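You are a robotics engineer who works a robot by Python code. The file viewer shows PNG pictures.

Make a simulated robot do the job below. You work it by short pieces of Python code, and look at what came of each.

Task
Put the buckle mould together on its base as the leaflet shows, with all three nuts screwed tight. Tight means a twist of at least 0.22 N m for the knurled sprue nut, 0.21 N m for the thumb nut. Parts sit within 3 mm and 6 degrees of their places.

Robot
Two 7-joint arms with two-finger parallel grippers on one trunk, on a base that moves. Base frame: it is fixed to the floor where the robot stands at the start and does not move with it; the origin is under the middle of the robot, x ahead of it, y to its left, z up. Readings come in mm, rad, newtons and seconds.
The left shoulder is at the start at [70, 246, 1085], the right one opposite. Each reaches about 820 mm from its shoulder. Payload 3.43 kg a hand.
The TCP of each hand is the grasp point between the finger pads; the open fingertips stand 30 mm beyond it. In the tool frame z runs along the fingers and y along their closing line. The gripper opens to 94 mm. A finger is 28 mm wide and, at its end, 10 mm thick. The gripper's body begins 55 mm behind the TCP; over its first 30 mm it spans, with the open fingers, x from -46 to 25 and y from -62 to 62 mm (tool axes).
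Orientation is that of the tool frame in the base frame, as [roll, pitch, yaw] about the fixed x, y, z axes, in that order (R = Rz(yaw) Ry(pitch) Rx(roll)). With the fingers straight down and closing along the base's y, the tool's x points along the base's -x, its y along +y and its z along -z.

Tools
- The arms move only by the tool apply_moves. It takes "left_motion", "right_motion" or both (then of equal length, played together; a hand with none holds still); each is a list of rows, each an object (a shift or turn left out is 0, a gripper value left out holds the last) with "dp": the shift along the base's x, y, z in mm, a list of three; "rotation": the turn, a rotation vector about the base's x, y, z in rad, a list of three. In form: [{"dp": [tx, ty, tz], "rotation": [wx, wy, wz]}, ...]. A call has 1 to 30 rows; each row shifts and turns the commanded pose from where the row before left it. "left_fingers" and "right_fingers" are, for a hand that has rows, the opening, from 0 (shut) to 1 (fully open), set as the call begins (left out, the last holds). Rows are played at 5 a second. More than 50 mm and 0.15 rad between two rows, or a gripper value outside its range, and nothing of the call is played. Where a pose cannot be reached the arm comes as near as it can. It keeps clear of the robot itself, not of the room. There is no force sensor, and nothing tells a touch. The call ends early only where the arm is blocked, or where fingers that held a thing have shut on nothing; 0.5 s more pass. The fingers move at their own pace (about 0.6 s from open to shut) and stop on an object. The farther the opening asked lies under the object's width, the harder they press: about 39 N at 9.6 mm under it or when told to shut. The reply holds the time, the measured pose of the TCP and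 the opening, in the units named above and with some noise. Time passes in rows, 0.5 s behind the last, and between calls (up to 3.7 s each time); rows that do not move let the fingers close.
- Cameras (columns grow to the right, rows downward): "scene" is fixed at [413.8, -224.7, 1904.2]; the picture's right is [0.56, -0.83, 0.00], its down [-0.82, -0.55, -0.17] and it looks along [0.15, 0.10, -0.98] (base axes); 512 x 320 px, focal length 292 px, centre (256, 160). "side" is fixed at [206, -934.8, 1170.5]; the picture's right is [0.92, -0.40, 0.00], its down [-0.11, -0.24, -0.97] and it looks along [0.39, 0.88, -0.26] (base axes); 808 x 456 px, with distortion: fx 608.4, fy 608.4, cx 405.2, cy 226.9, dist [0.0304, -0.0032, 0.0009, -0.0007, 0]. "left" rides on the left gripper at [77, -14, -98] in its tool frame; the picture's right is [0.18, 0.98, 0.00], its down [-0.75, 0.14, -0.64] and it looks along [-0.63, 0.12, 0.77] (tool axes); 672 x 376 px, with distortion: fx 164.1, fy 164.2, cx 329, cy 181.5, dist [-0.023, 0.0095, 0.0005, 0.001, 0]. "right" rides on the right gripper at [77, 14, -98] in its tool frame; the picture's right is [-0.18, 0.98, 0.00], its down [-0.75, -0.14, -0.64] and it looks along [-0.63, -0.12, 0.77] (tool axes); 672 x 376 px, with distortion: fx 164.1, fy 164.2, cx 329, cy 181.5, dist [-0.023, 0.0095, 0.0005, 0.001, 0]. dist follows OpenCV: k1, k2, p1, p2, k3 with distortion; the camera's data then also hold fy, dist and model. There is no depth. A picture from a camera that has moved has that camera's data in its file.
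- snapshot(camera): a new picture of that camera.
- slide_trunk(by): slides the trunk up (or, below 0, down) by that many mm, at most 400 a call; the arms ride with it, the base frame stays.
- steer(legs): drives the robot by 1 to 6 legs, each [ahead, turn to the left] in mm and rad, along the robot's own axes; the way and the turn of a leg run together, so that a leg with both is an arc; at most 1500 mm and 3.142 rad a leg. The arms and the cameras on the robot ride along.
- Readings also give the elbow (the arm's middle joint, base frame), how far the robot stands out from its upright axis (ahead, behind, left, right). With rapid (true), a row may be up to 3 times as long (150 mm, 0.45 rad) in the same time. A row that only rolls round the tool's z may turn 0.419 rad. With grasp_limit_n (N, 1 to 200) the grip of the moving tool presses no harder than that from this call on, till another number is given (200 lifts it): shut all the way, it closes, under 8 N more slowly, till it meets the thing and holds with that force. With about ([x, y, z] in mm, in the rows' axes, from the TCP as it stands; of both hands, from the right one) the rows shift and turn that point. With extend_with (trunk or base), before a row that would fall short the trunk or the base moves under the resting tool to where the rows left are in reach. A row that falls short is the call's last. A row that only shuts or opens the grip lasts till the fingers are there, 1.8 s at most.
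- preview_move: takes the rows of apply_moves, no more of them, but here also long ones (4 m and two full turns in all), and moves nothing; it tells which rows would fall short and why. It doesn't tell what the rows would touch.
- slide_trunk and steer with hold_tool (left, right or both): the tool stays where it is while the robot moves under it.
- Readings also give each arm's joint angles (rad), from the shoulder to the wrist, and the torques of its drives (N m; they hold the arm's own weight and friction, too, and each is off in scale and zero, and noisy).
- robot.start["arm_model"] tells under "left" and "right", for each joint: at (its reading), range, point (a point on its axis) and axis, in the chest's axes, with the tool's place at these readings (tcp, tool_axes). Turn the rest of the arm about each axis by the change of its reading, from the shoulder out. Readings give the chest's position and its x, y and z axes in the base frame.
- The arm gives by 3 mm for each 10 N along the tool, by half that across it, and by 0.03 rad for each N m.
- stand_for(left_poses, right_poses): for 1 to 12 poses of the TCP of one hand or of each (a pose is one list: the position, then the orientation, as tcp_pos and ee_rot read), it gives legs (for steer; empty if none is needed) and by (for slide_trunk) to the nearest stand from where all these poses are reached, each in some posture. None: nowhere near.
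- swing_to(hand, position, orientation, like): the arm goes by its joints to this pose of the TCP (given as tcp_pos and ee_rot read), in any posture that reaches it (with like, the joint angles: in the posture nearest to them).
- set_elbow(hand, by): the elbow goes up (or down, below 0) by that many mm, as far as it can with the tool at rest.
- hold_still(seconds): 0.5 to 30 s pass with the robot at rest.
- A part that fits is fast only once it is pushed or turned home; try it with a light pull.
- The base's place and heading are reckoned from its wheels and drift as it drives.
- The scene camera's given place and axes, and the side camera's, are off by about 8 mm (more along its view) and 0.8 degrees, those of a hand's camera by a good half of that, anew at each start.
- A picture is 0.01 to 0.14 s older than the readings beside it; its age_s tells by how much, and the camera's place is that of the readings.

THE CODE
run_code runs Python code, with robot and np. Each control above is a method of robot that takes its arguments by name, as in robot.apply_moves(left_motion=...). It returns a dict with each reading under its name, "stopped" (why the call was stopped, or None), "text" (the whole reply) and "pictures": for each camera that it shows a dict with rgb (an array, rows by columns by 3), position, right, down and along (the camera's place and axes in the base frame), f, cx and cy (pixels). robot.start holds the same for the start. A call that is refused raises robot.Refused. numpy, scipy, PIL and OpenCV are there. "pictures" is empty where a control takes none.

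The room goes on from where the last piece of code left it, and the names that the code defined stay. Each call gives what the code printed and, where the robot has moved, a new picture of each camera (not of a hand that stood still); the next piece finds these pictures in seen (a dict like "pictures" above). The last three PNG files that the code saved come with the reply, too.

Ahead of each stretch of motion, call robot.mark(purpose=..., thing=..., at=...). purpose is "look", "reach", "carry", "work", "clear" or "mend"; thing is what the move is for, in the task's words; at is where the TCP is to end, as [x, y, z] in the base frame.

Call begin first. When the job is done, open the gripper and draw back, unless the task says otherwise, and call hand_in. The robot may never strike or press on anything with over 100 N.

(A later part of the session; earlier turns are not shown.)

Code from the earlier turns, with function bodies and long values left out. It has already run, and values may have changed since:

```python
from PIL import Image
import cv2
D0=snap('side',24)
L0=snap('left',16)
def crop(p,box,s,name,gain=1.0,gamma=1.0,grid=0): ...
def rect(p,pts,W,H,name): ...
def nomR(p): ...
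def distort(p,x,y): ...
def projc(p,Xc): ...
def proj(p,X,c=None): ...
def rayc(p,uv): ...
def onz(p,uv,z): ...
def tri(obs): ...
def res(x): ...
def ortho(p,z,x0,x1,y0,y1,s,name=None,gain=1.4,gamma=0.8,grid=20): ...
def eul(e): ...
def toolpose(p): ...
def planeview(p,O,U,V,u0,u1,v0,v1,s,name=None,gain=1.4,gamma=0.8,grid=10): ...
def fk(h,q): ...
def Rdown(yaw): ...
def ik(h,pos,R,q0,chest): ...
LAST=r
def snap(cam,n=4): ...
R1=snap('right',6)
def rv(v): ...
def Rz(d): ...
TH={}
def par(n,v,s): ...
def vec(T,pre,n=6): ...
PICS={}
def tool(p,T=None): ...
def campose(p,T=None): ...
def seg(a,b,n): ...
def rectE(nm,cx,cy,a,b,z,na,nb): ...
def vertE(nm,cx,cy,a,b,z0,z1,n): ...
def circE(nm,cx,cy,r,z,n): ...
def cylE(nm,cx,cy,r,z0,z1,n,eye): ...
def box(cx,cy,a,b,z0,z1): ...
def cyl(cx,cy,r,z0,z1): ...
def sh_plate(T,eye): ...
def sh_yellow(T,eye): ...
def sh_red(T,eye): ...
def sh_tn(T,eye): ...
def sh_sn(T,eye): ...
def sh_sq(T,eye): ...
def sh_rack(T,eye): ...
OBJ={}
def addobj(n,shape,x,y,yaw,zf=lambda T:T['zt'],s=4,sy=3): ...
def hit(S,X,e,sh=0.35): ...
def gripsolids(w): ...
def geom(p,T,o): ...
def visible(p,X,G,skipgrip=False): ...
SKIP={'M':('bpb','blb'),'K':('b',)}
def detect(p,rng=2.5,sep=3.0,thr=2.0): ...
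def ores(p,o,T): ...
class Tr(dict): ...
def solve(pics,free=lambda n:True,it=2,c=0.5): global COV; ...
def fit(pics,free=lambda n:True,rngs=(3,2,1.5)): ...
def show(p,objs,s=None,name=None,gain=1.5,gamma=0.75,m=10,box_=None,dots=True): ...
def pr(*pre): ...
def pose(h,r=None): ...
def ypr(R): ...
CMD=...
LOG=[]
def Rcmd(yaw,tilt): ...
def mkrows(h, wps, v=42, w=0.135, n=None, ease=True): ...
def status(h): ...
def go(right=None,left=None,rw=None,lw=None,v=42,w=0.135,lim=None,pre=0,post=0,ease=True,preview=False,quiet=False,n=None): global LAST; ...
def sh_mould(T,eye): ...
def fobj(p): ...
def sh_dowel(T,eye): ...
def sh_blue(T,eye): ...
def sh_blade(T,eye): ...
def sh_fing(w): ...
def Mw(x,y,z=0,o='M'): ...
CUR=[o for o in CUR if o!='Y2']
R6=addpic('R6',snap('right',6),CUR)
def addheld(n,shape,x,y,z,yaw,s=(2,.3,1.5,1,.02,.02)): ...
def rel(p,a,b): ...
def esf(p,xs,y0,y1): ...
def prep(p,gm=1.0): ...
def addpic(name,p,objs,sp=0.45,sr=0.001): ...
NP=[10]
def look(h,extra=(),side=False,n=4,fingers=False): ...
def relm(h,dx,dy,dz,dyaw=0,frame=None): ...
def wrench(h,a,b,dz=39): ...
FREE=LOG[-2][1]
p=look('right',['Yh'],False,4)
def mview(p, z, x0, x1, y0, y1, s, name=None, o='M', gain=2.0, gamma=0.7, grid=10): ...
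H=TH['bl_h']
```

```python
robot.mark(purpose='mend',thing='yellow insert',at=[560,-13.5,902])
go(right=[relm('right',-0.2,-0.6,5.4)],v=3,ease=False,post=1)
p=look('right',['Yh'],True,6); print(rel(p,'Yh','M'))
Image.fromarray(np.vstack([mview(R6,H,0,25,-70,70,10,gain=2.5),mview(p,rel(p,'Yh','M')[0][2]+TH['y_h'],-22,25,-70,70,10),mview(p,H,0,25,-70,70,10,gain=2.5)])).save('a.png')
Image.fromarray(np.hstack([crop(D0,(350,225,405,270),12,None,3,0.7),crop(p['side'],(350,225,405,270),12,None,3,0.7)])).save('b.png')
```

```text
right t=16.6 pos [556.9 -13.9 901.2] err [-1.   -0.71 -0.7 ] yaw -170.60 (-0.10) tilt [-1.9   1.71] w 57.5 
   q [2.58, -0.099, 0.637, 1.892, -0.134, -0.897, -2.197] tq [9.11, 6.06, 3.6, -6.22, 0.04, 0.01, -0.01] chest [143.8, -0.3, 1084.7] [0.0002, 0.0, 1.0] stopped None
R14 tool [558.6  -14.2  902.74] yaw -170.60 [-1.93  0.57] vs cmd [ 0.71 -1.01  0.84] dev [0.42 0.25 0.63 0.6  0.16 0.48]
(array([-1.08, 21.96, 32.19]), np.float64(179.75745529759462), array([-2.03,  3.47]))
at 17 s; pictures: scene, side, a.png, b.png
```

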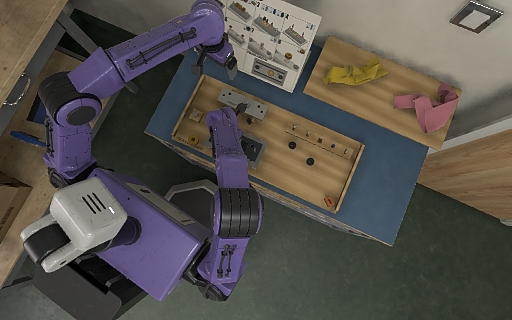

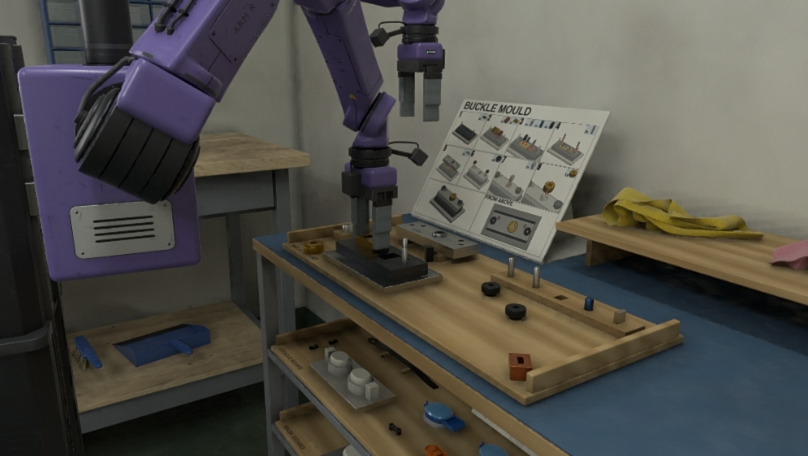

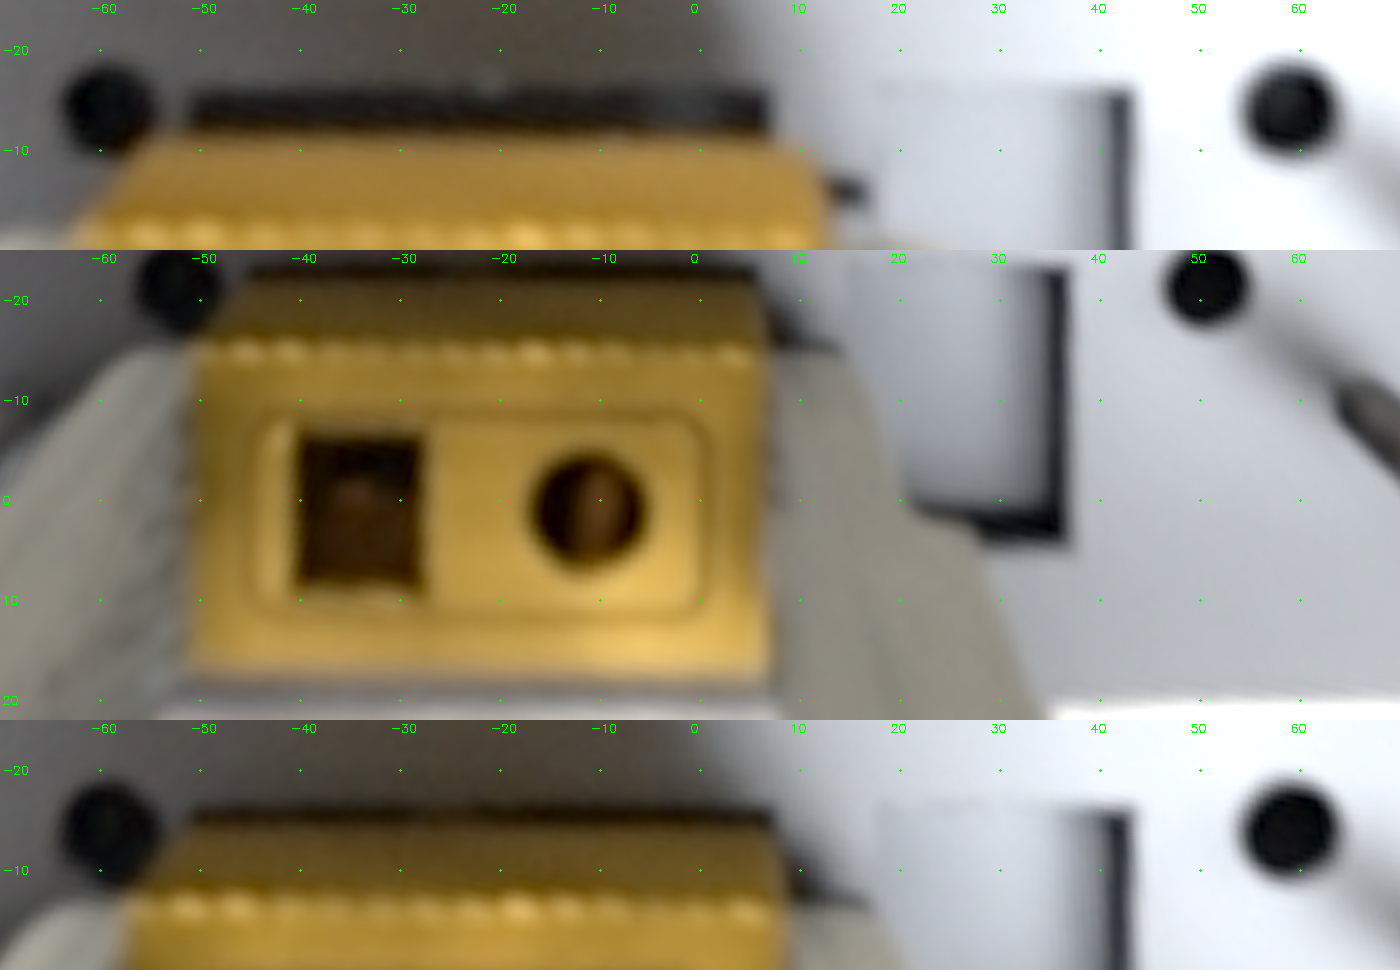

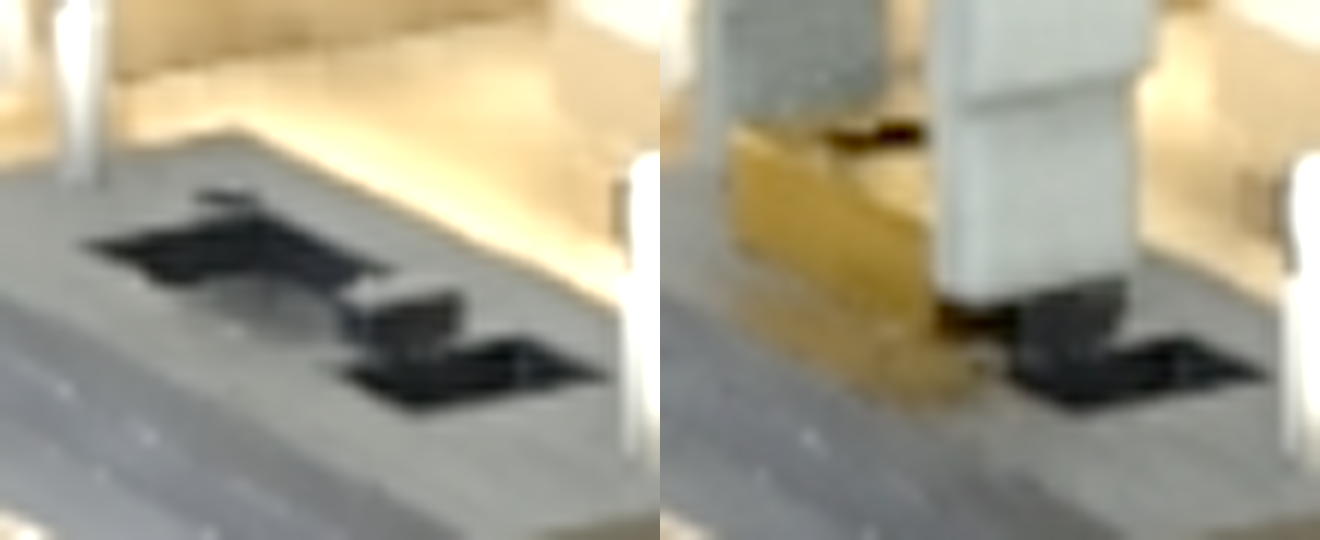

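```python
go(right=[relm('right',0.9,0,-1.0)],v=3,ease=False,post=1)
p=look('right',['Yh'],False,4); print(rel(p,'Yh','M'))
Image.fromarray(np.vstack([mview(R6,H,0,25,-70,70,10,gain=2.5),mview(p,rel(p,'Yh','M')[0][2]+TH['y_h'],-22,25,-70,70,10),mview(p,H,0,25,-70,70,10,gain=2.5)])).save('a.png')
```

```text
right t=17.2 pos [557.5 -14.6 901.4] err [-1.28 -1.56  0.5 ] yaw -170.60 (-0.10) tilt [-2.88  1.55] w 57.5 
   q [2.576, -0.101, 0.635, 1.888, -0.134, -0.895, -2.197] tq [9.92, 5.14, 3.58, -6.2, 0.11, 0.01, 0.04] chest [143.8, -0.2, 1084.7] [0.0003, 0.0, 1.0] stopped None
R15 tool [559.16 -14.14 901.96] yaw -170.58 [-2.15 -0.24] vs cmd [ 0.37 -1.1   1.06] dev [ 0.92  0.51 -0.11  0.71 -0.01  0.62]
(array([-0.49, 21.91, 31.41]), np.float64(179.7812024954939), array([-2.38,  2.72]))
at 17 s; pictures: scene, side, a.png
```

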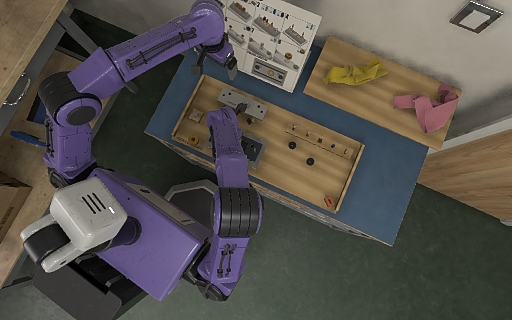

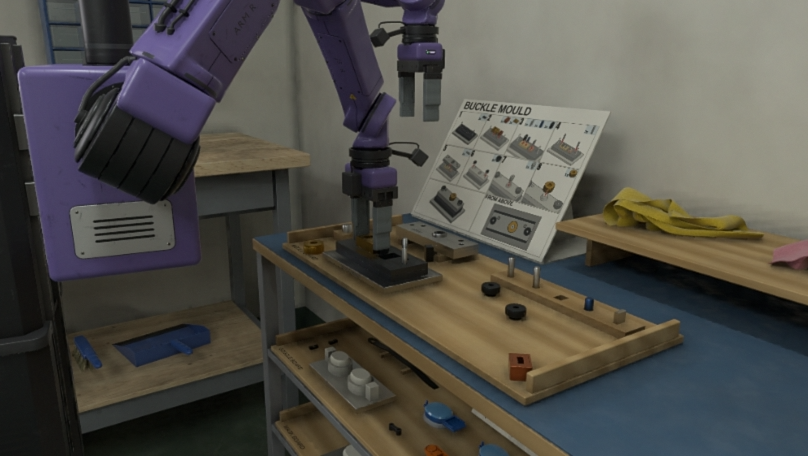

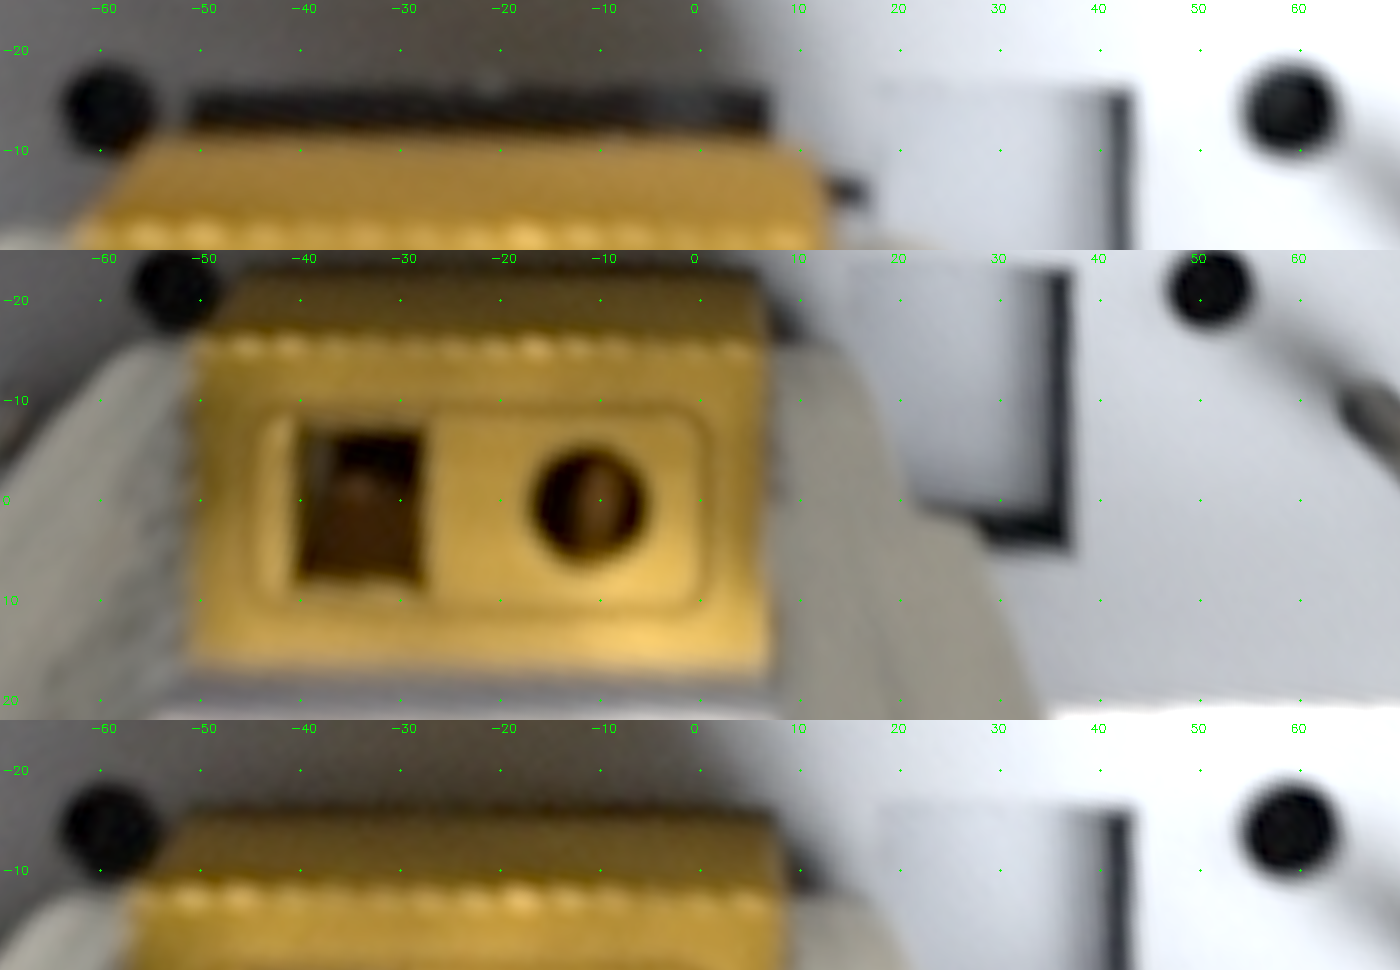

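```python
go(right=[relm('right',0.7,0,-0.3)],v=3,ease=False)
p=look('right',['Yh'],False,3); e=rel(p,'Yh','M'); print(e)
if abs(e[0][0])<0.4:
    robot.mark(purpose='carry',thing='yellow insert',at=[559.5,-14,902])
    go(right=[],rw=62,n=1)
    NP[0]+=1; q=snap('right',4); d=snap('side',4)
    crop(q,(240,90,440,200),7,'a.png',2,0.7); crop(d,(330,215,440,290),12,'b.png',2.5,0.7)
```

```text
right t=17.5 pos [558.8 -14.  902.3] err [-0.68 -1.07  1.7 ] yaw -170.60 (-0.10) tilt [-2.88  1.55] w 57.5 
   q [2.574, -0.103, 0.635, 1.885, -0.134, -0.897, -2.197] tq [9.02, 5.06, 3.22, -5.29, 0.09, 0.14, -0.05] chest [143.5, -0.3, 1084.8] [-0.0001, -0.0001, 1.0] stopped None
R16 tool [559.82 -13.81 901.9 ] yaw -170.63 [-3.33 -0.41] vs cmd [ 0.34 -0.89  1.3 ] dev [ 0.53  0.04  0.18 -0.05 -0.18  0.31]
(array([ 0.21, 22.08, 31.35]), np.float64(179.7329223143919), array([-3.58,  2.74]))
right t=18.1 pos [560.2 -14.4 901.7] err [ 0.72 -1.47  1.1 ] yaw -170.78 (-0.28) tilt [-0.06  4.04] w 62.4 
   q [2.571, -0.098, 0.632, 1.883, -0.134, -0.901, -2.199] tq [7.8, 4.61, 3.74, -5.13, 0.2, 0.16, -0.1] chest [143.4, -0.5, 1084.8] [-0.0001, -0.0002, 1.0] stopped None
at 18 s; pictures: scene, right, side, a.png, b.png
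```

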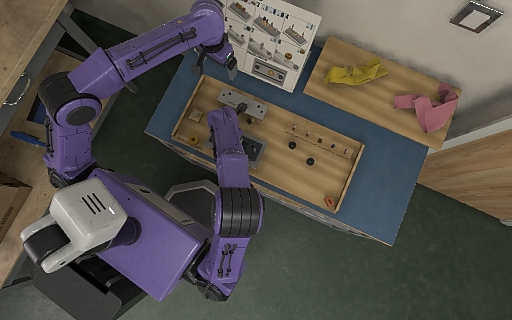

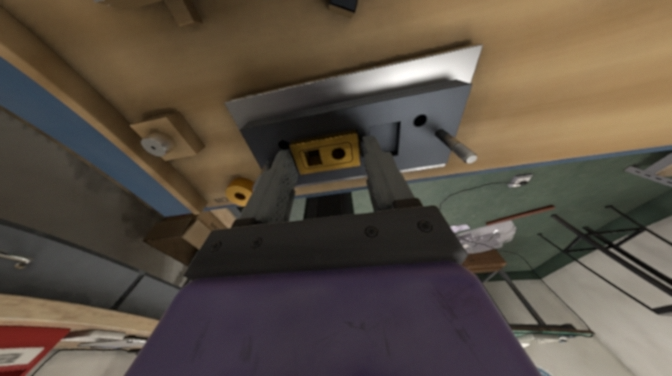

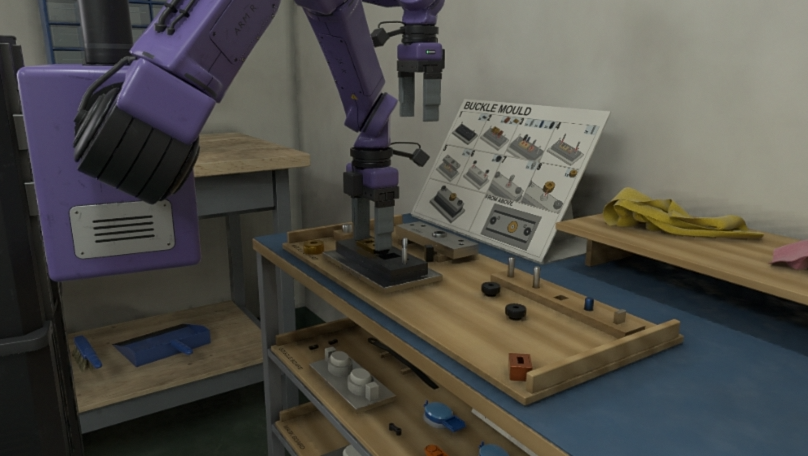

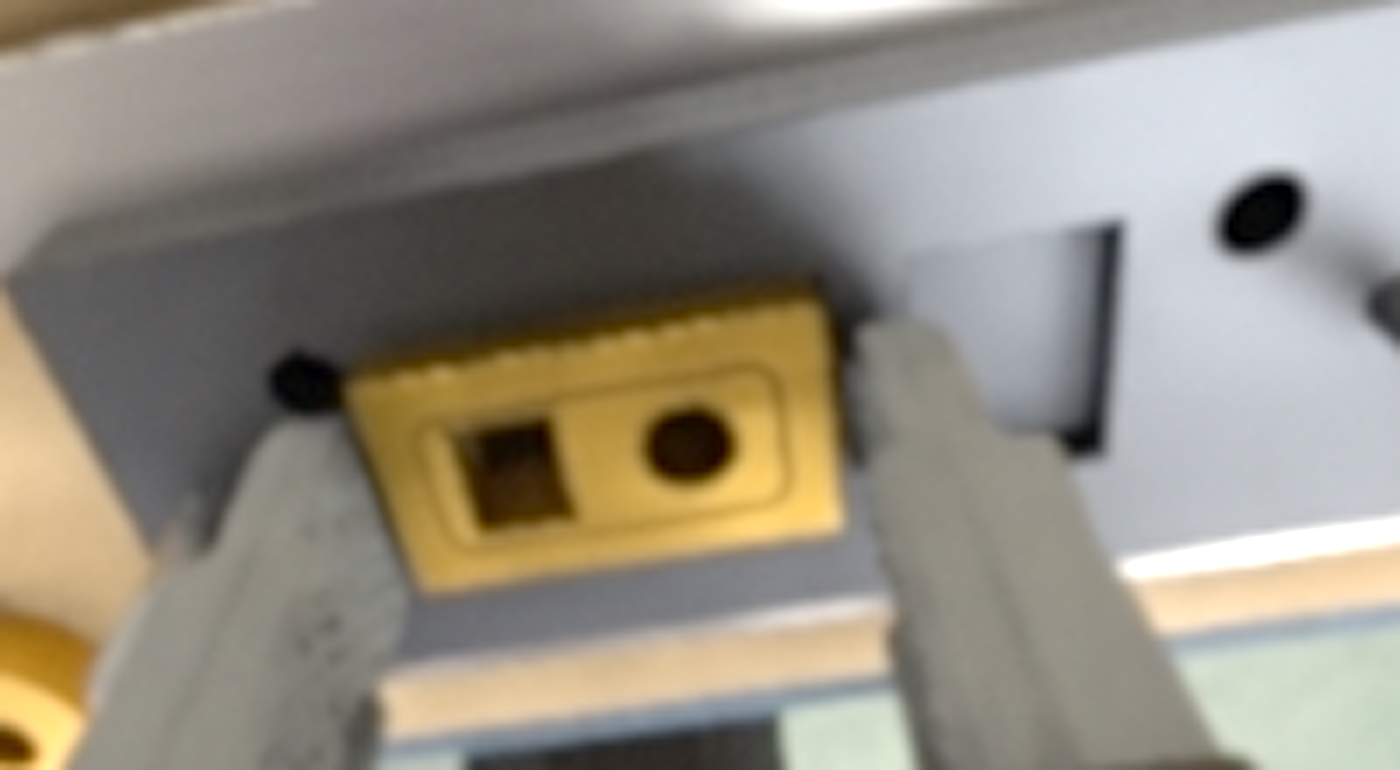

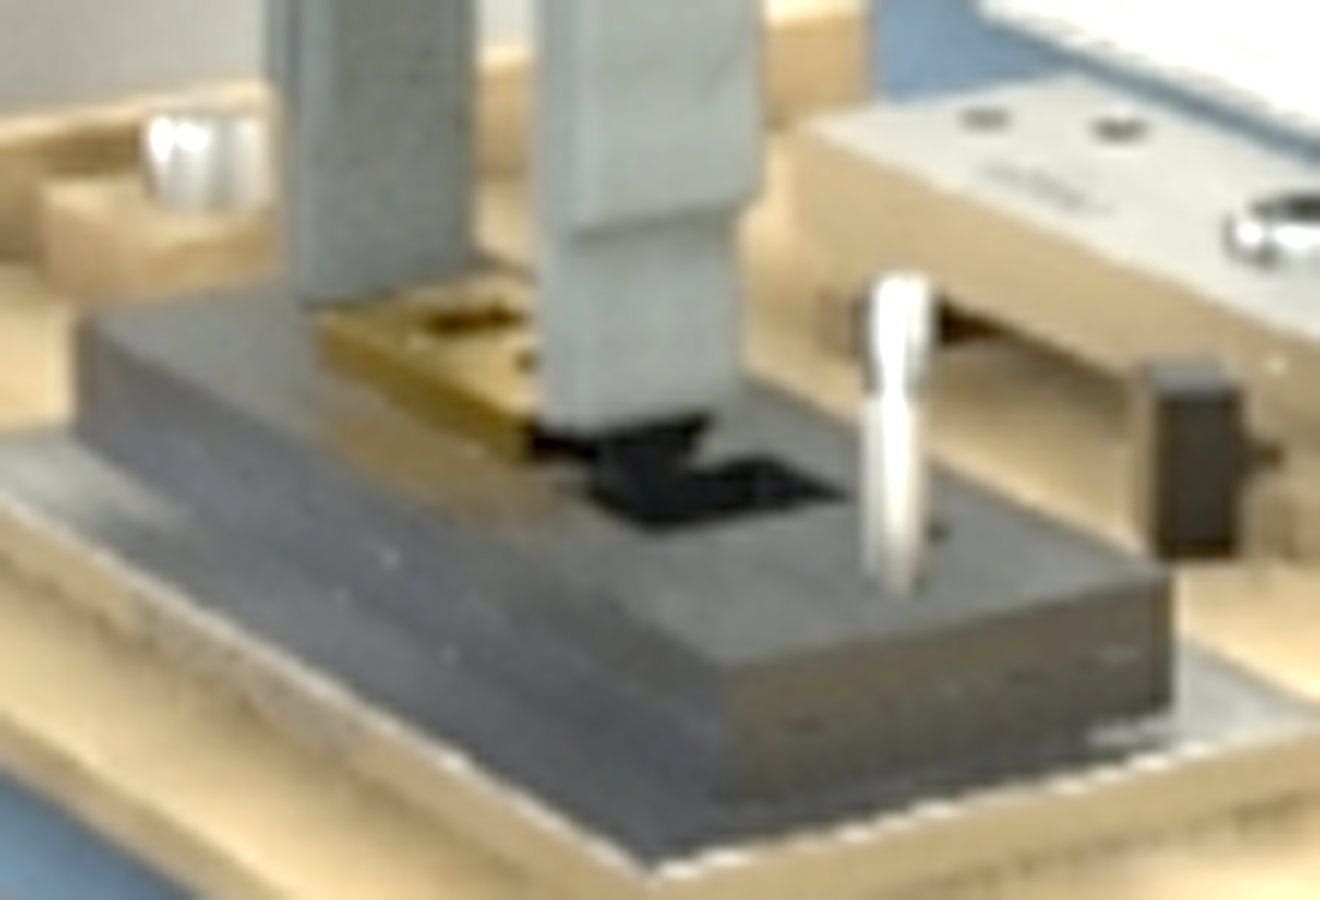

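```python
def addin(n,shape,x,y,z,yaw,s=(.5,.5,2,.5,.02,.02),parent='M'):
    for k,v,sg in zip('xyzarp',(x,y,z,yaw,0,0),s): par(n+'.'+k,v,sg)
    def ps(T,p=None,n=n):
        R,t=OBJ[parent]['pose'](T,p)
        return R@rv([T[n+'.r'],T[n+'.p'],0])@Rz(T[n+'.a']),t+R@np.array([T[n+'.x'],T[n+'.y'],T[n+'.z']])
    OBJ[n]=dict(shape=shape,pose=ps)
addin('Ym',sh_yellow,0,21.85,22,180)
CUR.append('Ym')
p=look('right',[],True,6)
fit([p,p['side']],lambda n:n.startswith(('Ym','p_'+p['name'])),(3,2,1.5)); pr('Ym','bl_h','y_h','R.','r_'); print({k:round(v,3) for k,v in COV.items()})
show(p,['Ym'],name='a.png',m=25,gain=2)
print(onz(R1,[[296,104],[300,103]],853))
# lip of the tray next to the red insert
for nm,obs in [('lipN_in',[(D0,(470+340/6-.5,245+766/6-.5))]),('lipN_out',[(D0,(470+378/6-.5,245+782/6-.5))]),('lipF_in',[(D0,(470+1226/6-.5,245+445/6-.5))])]: print(nm,onz(obs[0][0],obs[0][1],853))
a=ortho(R1,848,540,640,-490,-390,9,None,grid=10)
def drawfing(a,c,yaw,w,x1,y1,s,col=(255,0,0)):
    for sg in(-1,1):
        P_=np.array([[-14,sg*w/2,0],[14,sg*w/2,0],[14,sg*(w/2+10),0],[-14,sg*(w/2+10),0]])@Rz(yaw).T+[c[0],c[1],0]
        cv2.polylines(a,[np.int32(np.stack([(y1-P_[:,1])*s,(x1-P_[:,0])*s],1))],True,col,1)
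drawfing(a,(TH['R.x'],TH['R.y']),TH['R.a']-90,38,640,-390,9); drawfing(a,(TH['R.x'],TH['R.y']),TH['R.a'],30,640,-390,9,(0,0,255)); Image.fromarray(a).save('b.png')
```

```text
R18 tool [560.79 -14.94 901.82] yaw -170.73 [-0.52  2.96] vs cmd [ 1.31 -2.02  1.22] dev [ 0.1  -0.62  0.29  0.38 -0.1   0.52]
bl_h=31.39; y_h=16.64; r_a=32.54; r_b=22.39; r_sa=16.13; r_sb=6.59; r_sy=0.49; r_sx=0.17; R.x=580.35; R.y=-429.88; R.a=61.18; Ym.x=0.09; Ym.y=22.11; Ym.z=22.66; Ym.a=180.08; Ym.r=-0.72; Ym.p=9.44
{'p_R18_1': np.float64(0.095), 'p_R18_4': np.float64(0.001), 'p_R18_5': np.float64(0.001), 'p_R18_0': np.float64(0.067), 'p_R18_3': np.float64(0.001), 'p_R18_2': np.float64(0.121), 'Ym.p': np.float64(0.009), 'Ym.x': np.float64(0.274), 'Ym.r': np.float64(0.011), 'Ym.a': np.float64(0.347), 'Ym.z': np.float64(0.336), 'Ym.y': np.float64(0.206)}
[[ 562.14 -465.91  853.  ]
 [ 561.82 -457.53  853.  ]]
lipN_in [ 564.43 -463.3   853.  ]
lipN_out [ 567.29 -470.64  853.  ]
lipF_in [ 819.45 -420.61  853.  ]
at 18 s; pictures: a.png, b.png
```

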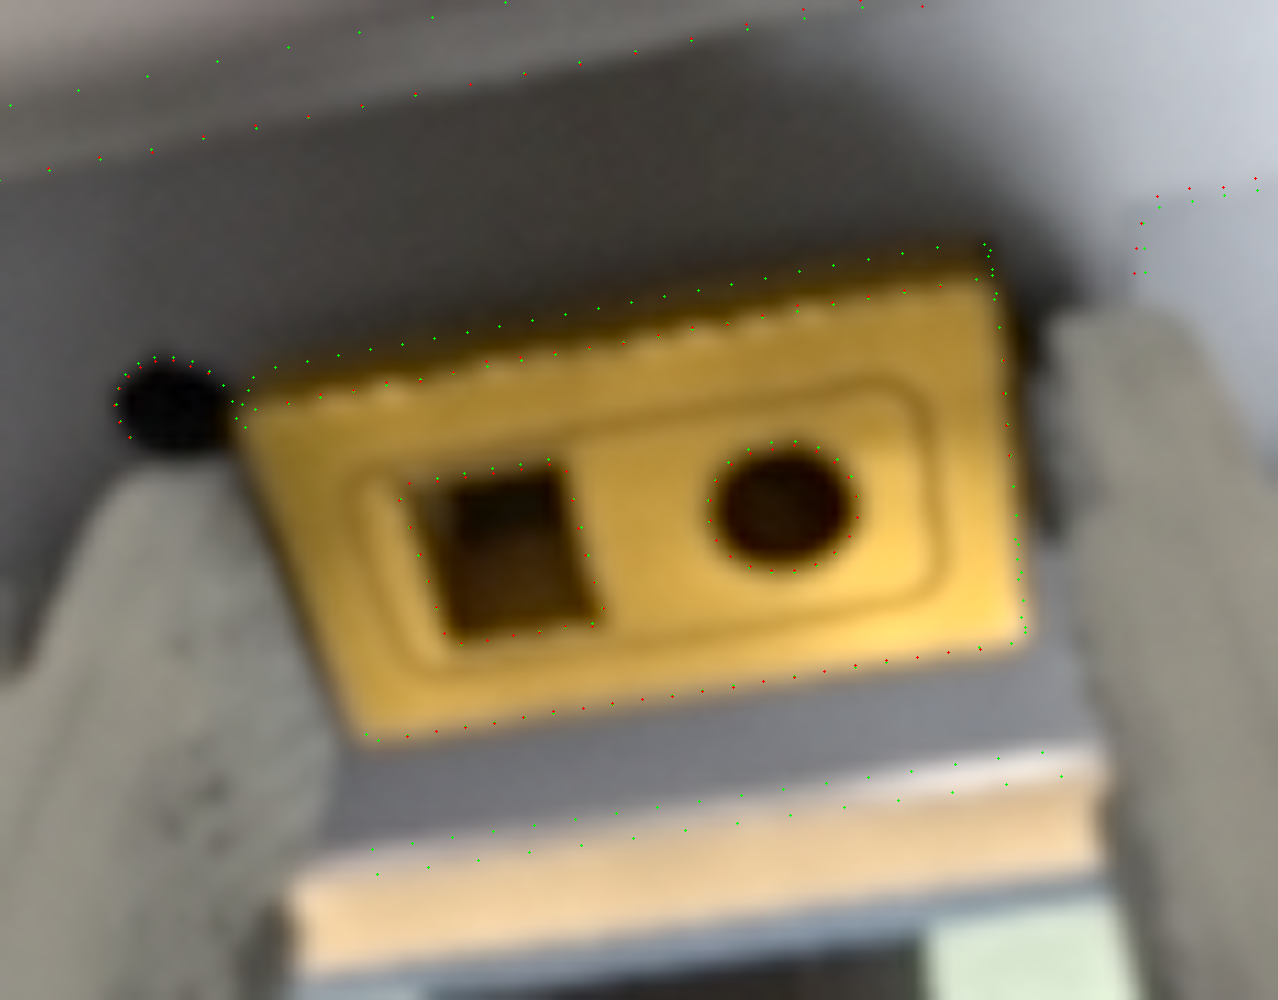

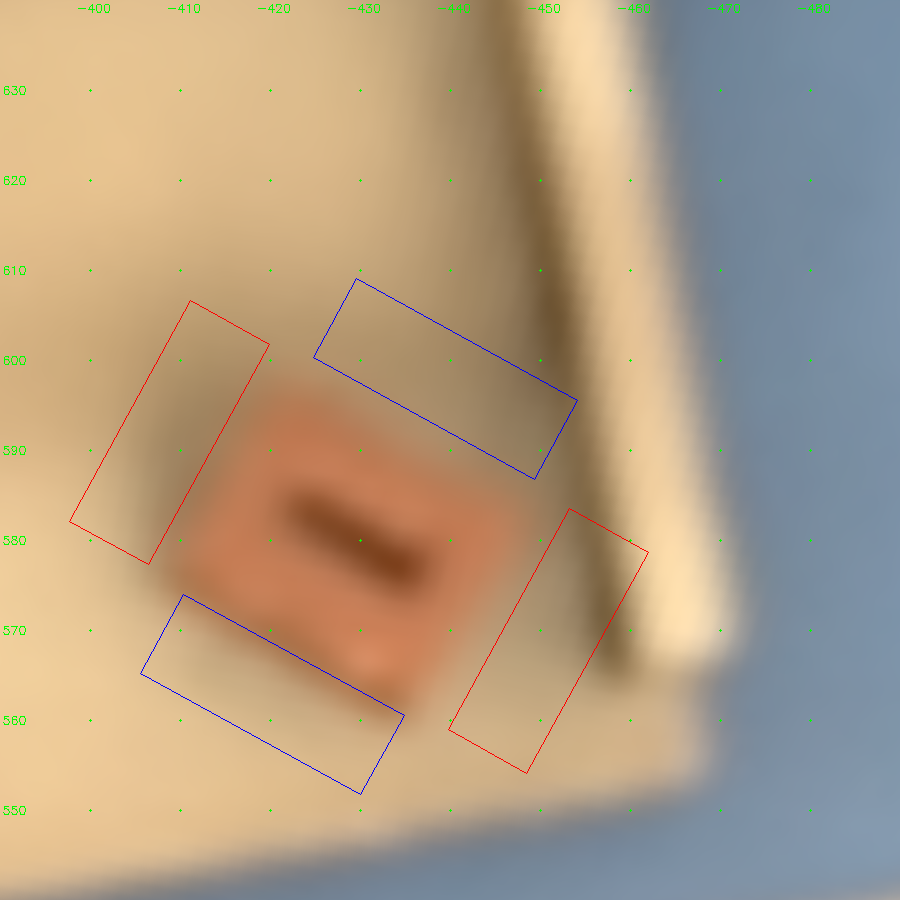

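```python
c=CMD['right']['p']
W=[(c[0],c[1],915,189.5),(562,-40,955,185),(570,-330,950,158),(575.5,-426,903,151.2)]
go(right=W,preview=True)
```

```text
13 every row is in reach
at 18 s; pictures: scene, side
```

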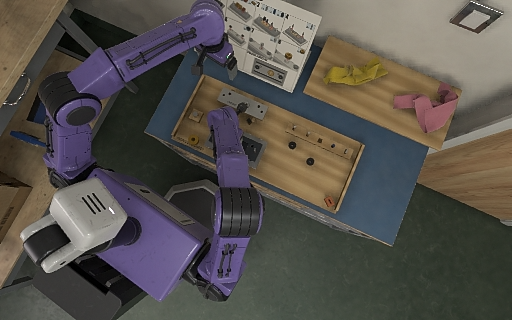

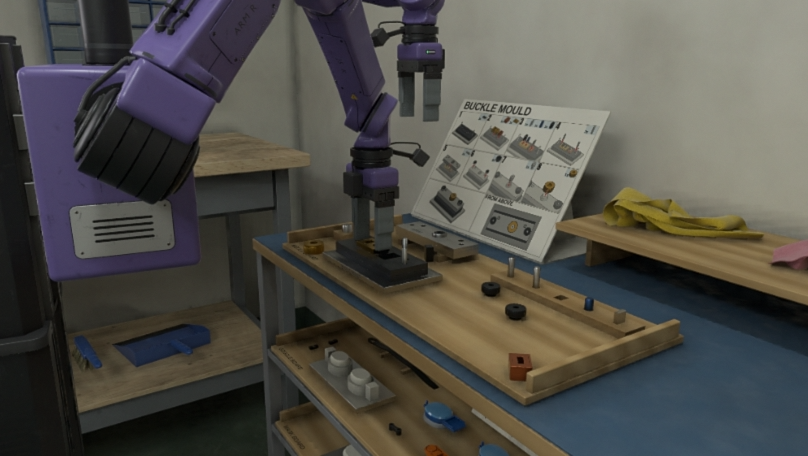

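```python
CMD['right']['p']+=[0.5,-1.1,0.4]
c=CMD['right']['p']
robot.mark(purpose='clear',thing='yellow insert',at=[562,-35,950])
go(right=[(c[0],c[1],918,189.5),(562,-35,950,186)])
p=look('right',[],False,4,True); RM=p
robot.mark(purpose='reach',thing='red insert',at=[575.5,-427.2,871])
go(right=[(566,-200,955,170),(572,-390,935,153),(575.5,-427.2,896,151.2)],rw=38)
p=look('right',[],True,6,True)
fit(list(PICS.values()),rngs=(2,1.5)); pr('c_r','zt','f_','M.','pk','R.','r_','y_h','Ym'); print(tool(p)[1])
show(RM,['M'],name='a.png',m=10,gain=1.8); show(p,['R'],name='c.png',m=25)
a=ortho(p,853,540,640,-490,-390,9,None,grid=10); drawfing(a,tool(p)[1],151.2,38,640,-390,9); Image.fromarray(a).save('b.png')
```

```text
right t=19.1 pos [562.4 -34.7 948.7] err [ 0.4  0.3 -1.3] yaw -173.87 (0.13) tilt [0.48 1.06] w 62.2 
   q [2.672, 0.0, 0.632, 1.909, -0.079, -1.025, -2.161] tq [8.5, 4.15, 3.75, -5.74, 0.11, -0.07, -0.02] chest [144.0, -0.2, 1084.7] [0.0005, 0.0, 1.0] stopped None
R19 tool [562.94 -35.33 949.24] yaw -173.87 [1.15 2.52] vs cmd [ 0.94 -0.33 -0.76] dev [ 0.57 -0.    0.33  0.31  0.7  -0.45]
right t=21.9 pos [ 575.4 -426.7  894.5] err [-0.1  0.5 -1.5] yaw 151.41 (0.21) tilt [-2.76  0.36] w 38.6 
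   q [2.81, 0.564, -0.255, 1.939, -0.363, -0.929, -2.405] tq [7.85, -7.63, 5.31, -4.51, -0.01, 0.1, 0.02] chest [143.5, -0.3, 1084.9] [-0.0001, 0.0, 1.0] stopped None
R20 tool [ 577.08 -427.07  896.05] yaw 151.43 [ 0.98 -0.19] vs cmd [1.58 0.13 0.05] dev [ 1.07 -0.72  1.07  3.05  0.12 -0.14]
c_right0=2.49; c_right1=-0.63; c_right2=2.17; c_right3=1.38; c_right4=-7.73; c_right5=-2.98; zt=831.30; pk_a=32.43; pk1_y=21.84; pk1_b=58.47; pk2_y=-31.02; pk2_b=24.58; pk_d=12.00; y_h=16.65; r_a=32.60; r_b=23.18; r_sa=15.99; r_sb=6.57; r_sy=0.08; r_sx=0.12; M.x=564.86; M.y=-35.73; M.a=9.48; R.x=579.59; R.y=-429.35; R.a=60.74; f_d=0.45; f_x=13.52; f_xn=13.90; f_z=29.78; Ym.x=0.12; Ym.y=22.15; Ym.z=22.73; Ym.a=180.05; Ym.r=0.71; Ym.p=3.37
[ 576.38 -426.47  895.86]
at 22 s; pictures: scene, right, side, a.png, c.png, b.png
```

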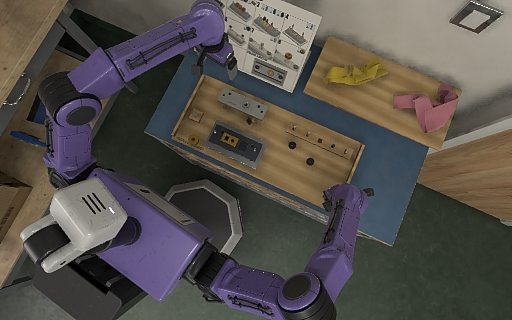

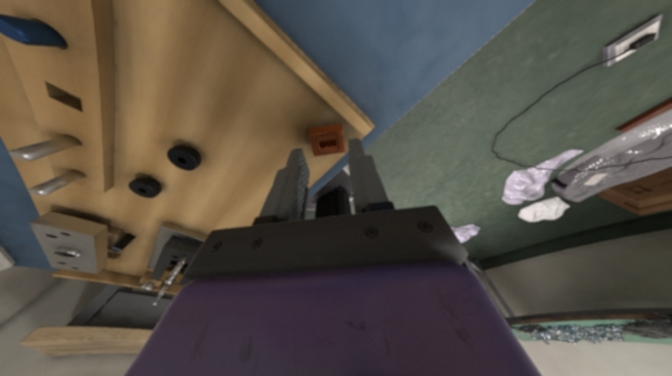

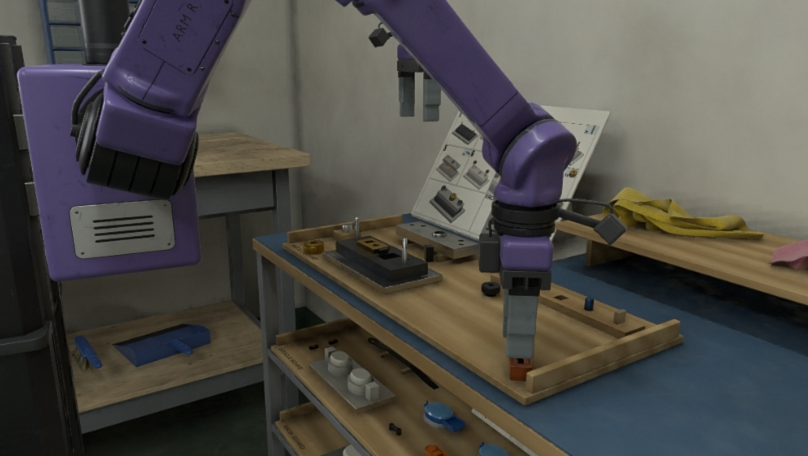

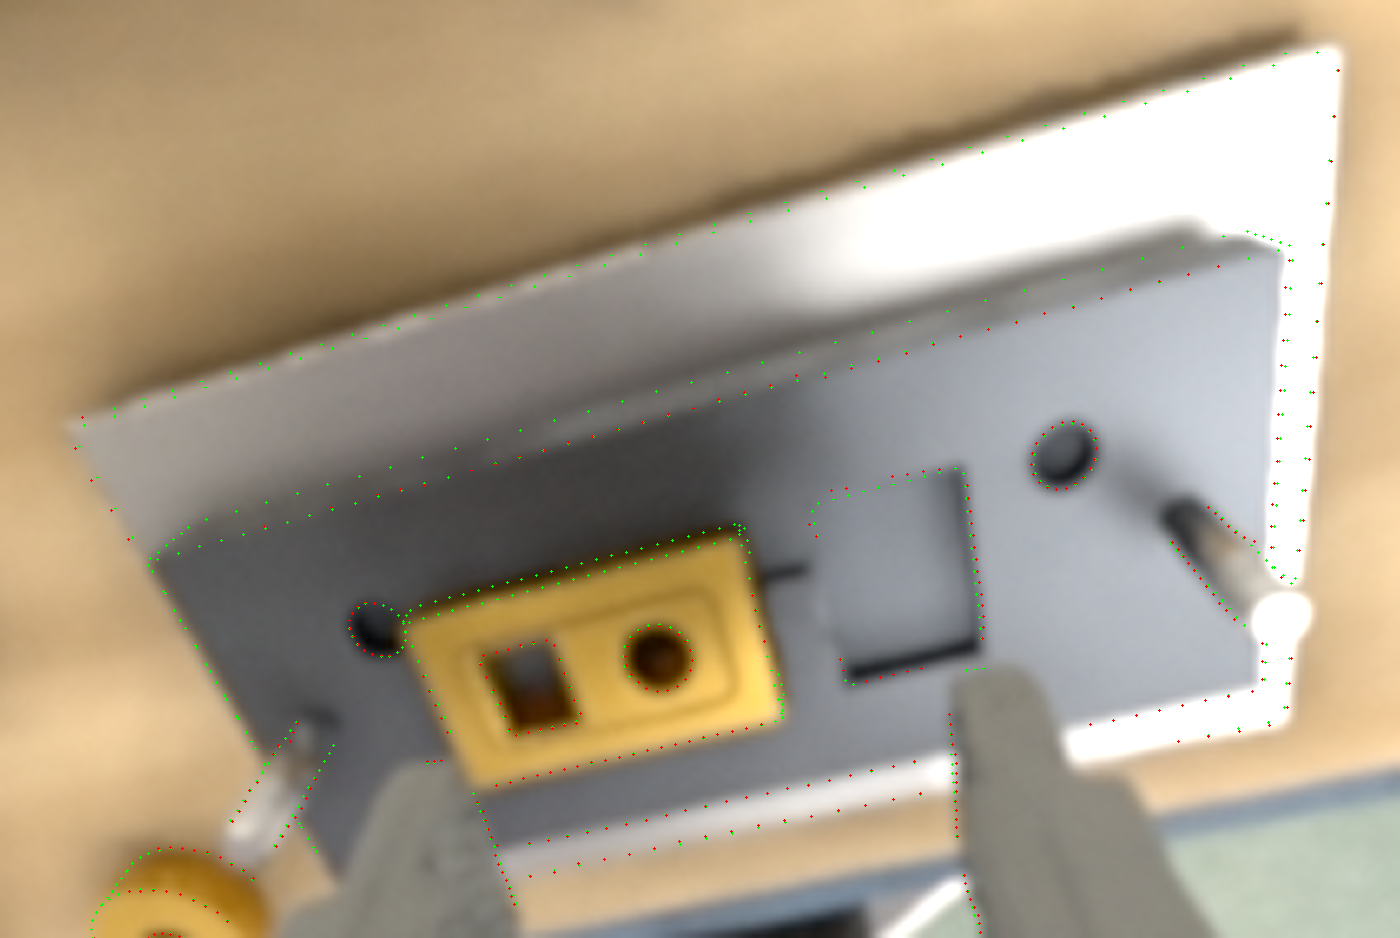

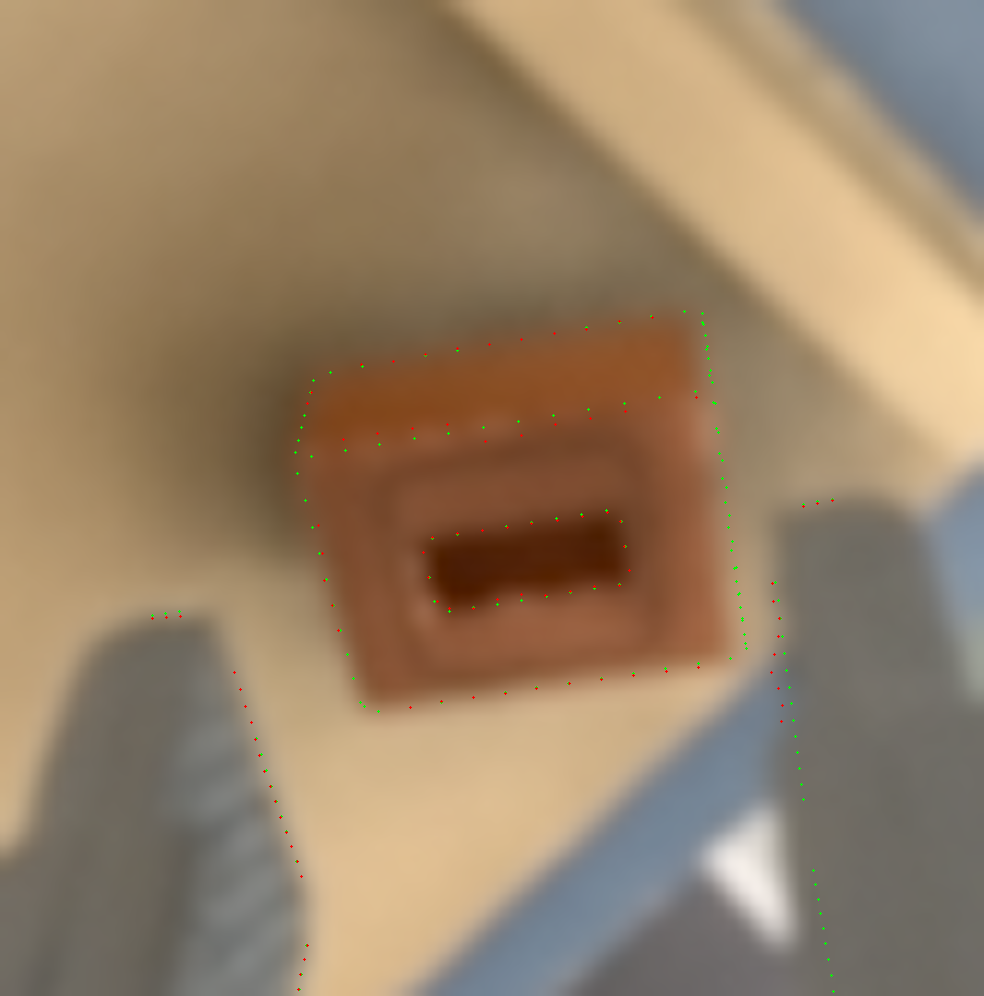

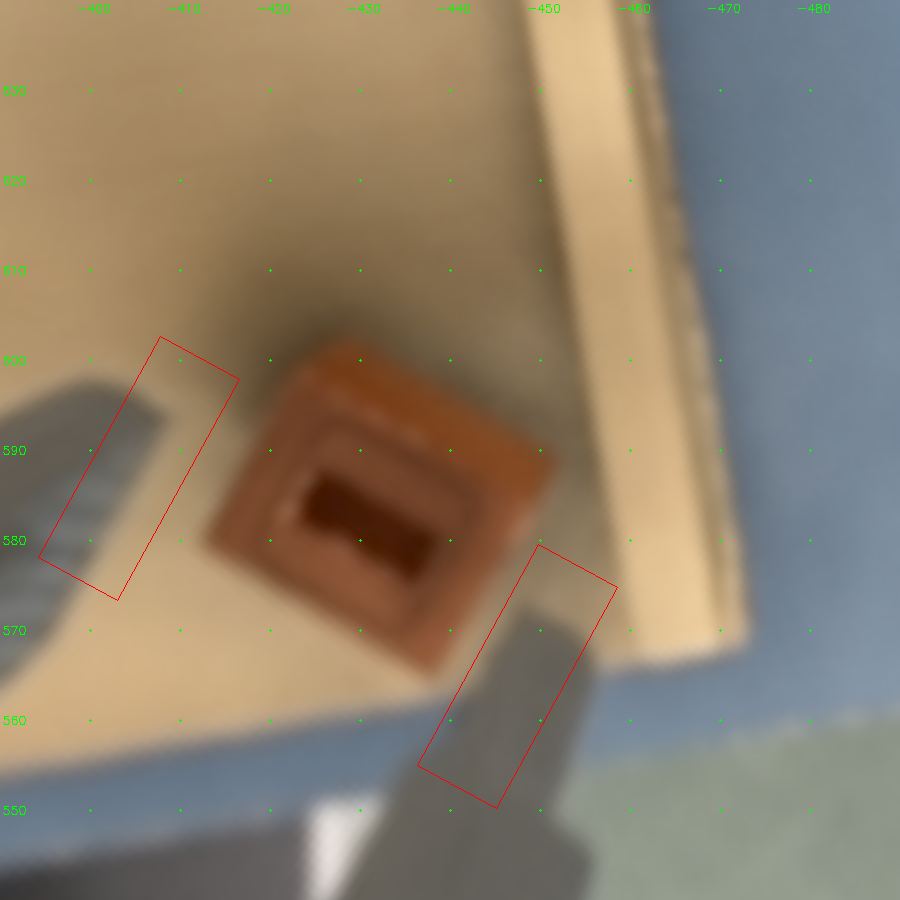

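```python
t=np.array(relm('right',2.3,0.3,0,-0.5,frame=151))
go(right=[(t[0],t[1],888,t[3]),(t[0],t[1],871.7,t[3])],v=10)
p=look('right',[],False,4); RR0=p; print(rel(p,'R','R'))
if tool(p)[1][2]<873:
    go(right=[],rw=0,n=2)
    CUR.remove('R')
    Rt,tt=tool(RR0); d=(Rt@Rdown(0).T).T@(OBJ['R']['pose'](TH)[1]-tt); print(d)
    addheld('Rh',sh_red,d[0],0,d[2],-90,s=(1,.2,.6,.5,.002,.002)); SKIP['Rh']=('tN','tF')
    p=look('right',['Rh'],False,4); fit([p],lambda n:n.startswith(('Rh','p_'+p['name']))); pr('Rh')
    show(RR0,['R'],name='a.png',m=25); show(p,['Rh'],name='b.png',m=25)
```

```text
right t=23.1 pos [ 573.5 -426.4  870.6] err [ 0.16 -0.05 -1.1 ] yaw 151.07 (0.37) tilt [-0.52  0.29] w 38.6 
   q [2.744, 0.564, -0.258, 1.944, -0.389, -0.841, -2.419] tq [8.2, -7.43, 4.33, -4.5, 0.08, 0.1, -0.07] chest [143.8, -0.7, 1085.1] [0.0002, 0.0, 1.0] stopped None
R21 tool [ 574.5  -426.22  871.5 ] yaw 150.95 [-0.95  0.74] vs cmd [ 1.16  0.13 -0.2 ] dev [ 0.25 -0.11 -0.25  1.42  0.54 -0.79]
(array([0., 0., 0.]), np.float64(5.165213959307002e-16), array([0., 0.]))
right t=23.8 pos [ 573.5 -426.6  870.5] err [ 0.16 -0.25 -1.2 ] yaw 150.95 (0.25) tilt [-0.52  0.29] w 31.5 
   q [2.744, 0.564, -0.258, 1.944, -0.389, -0.841, -2.419] tq [8.35, -6.68, 5.13, -4.78, 0.0, 0.14, -0.04] chest [143.6, -0.9, 1085.1] [0.0001, -0.0002, 1.0] stopped None
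[ -5.98   0.22 -40.2 ]
R22 tool [ 574.18 -426.55  871.67] yaw 150.90 [-1.45  0.76] vs cmd [ 0.84 -0.2  -0.03] dev [-0.02 -0.22  0.07  0.77  0.58 -0.53]
Rh.x=-5.82; Rh.y=0.04; Rh.z=-40.43; Rh.a=-90.02; Rh.r=-0.03; Rh.p=0.12
at 24 s; pictures: scene, right, side, a.png, b.png
```

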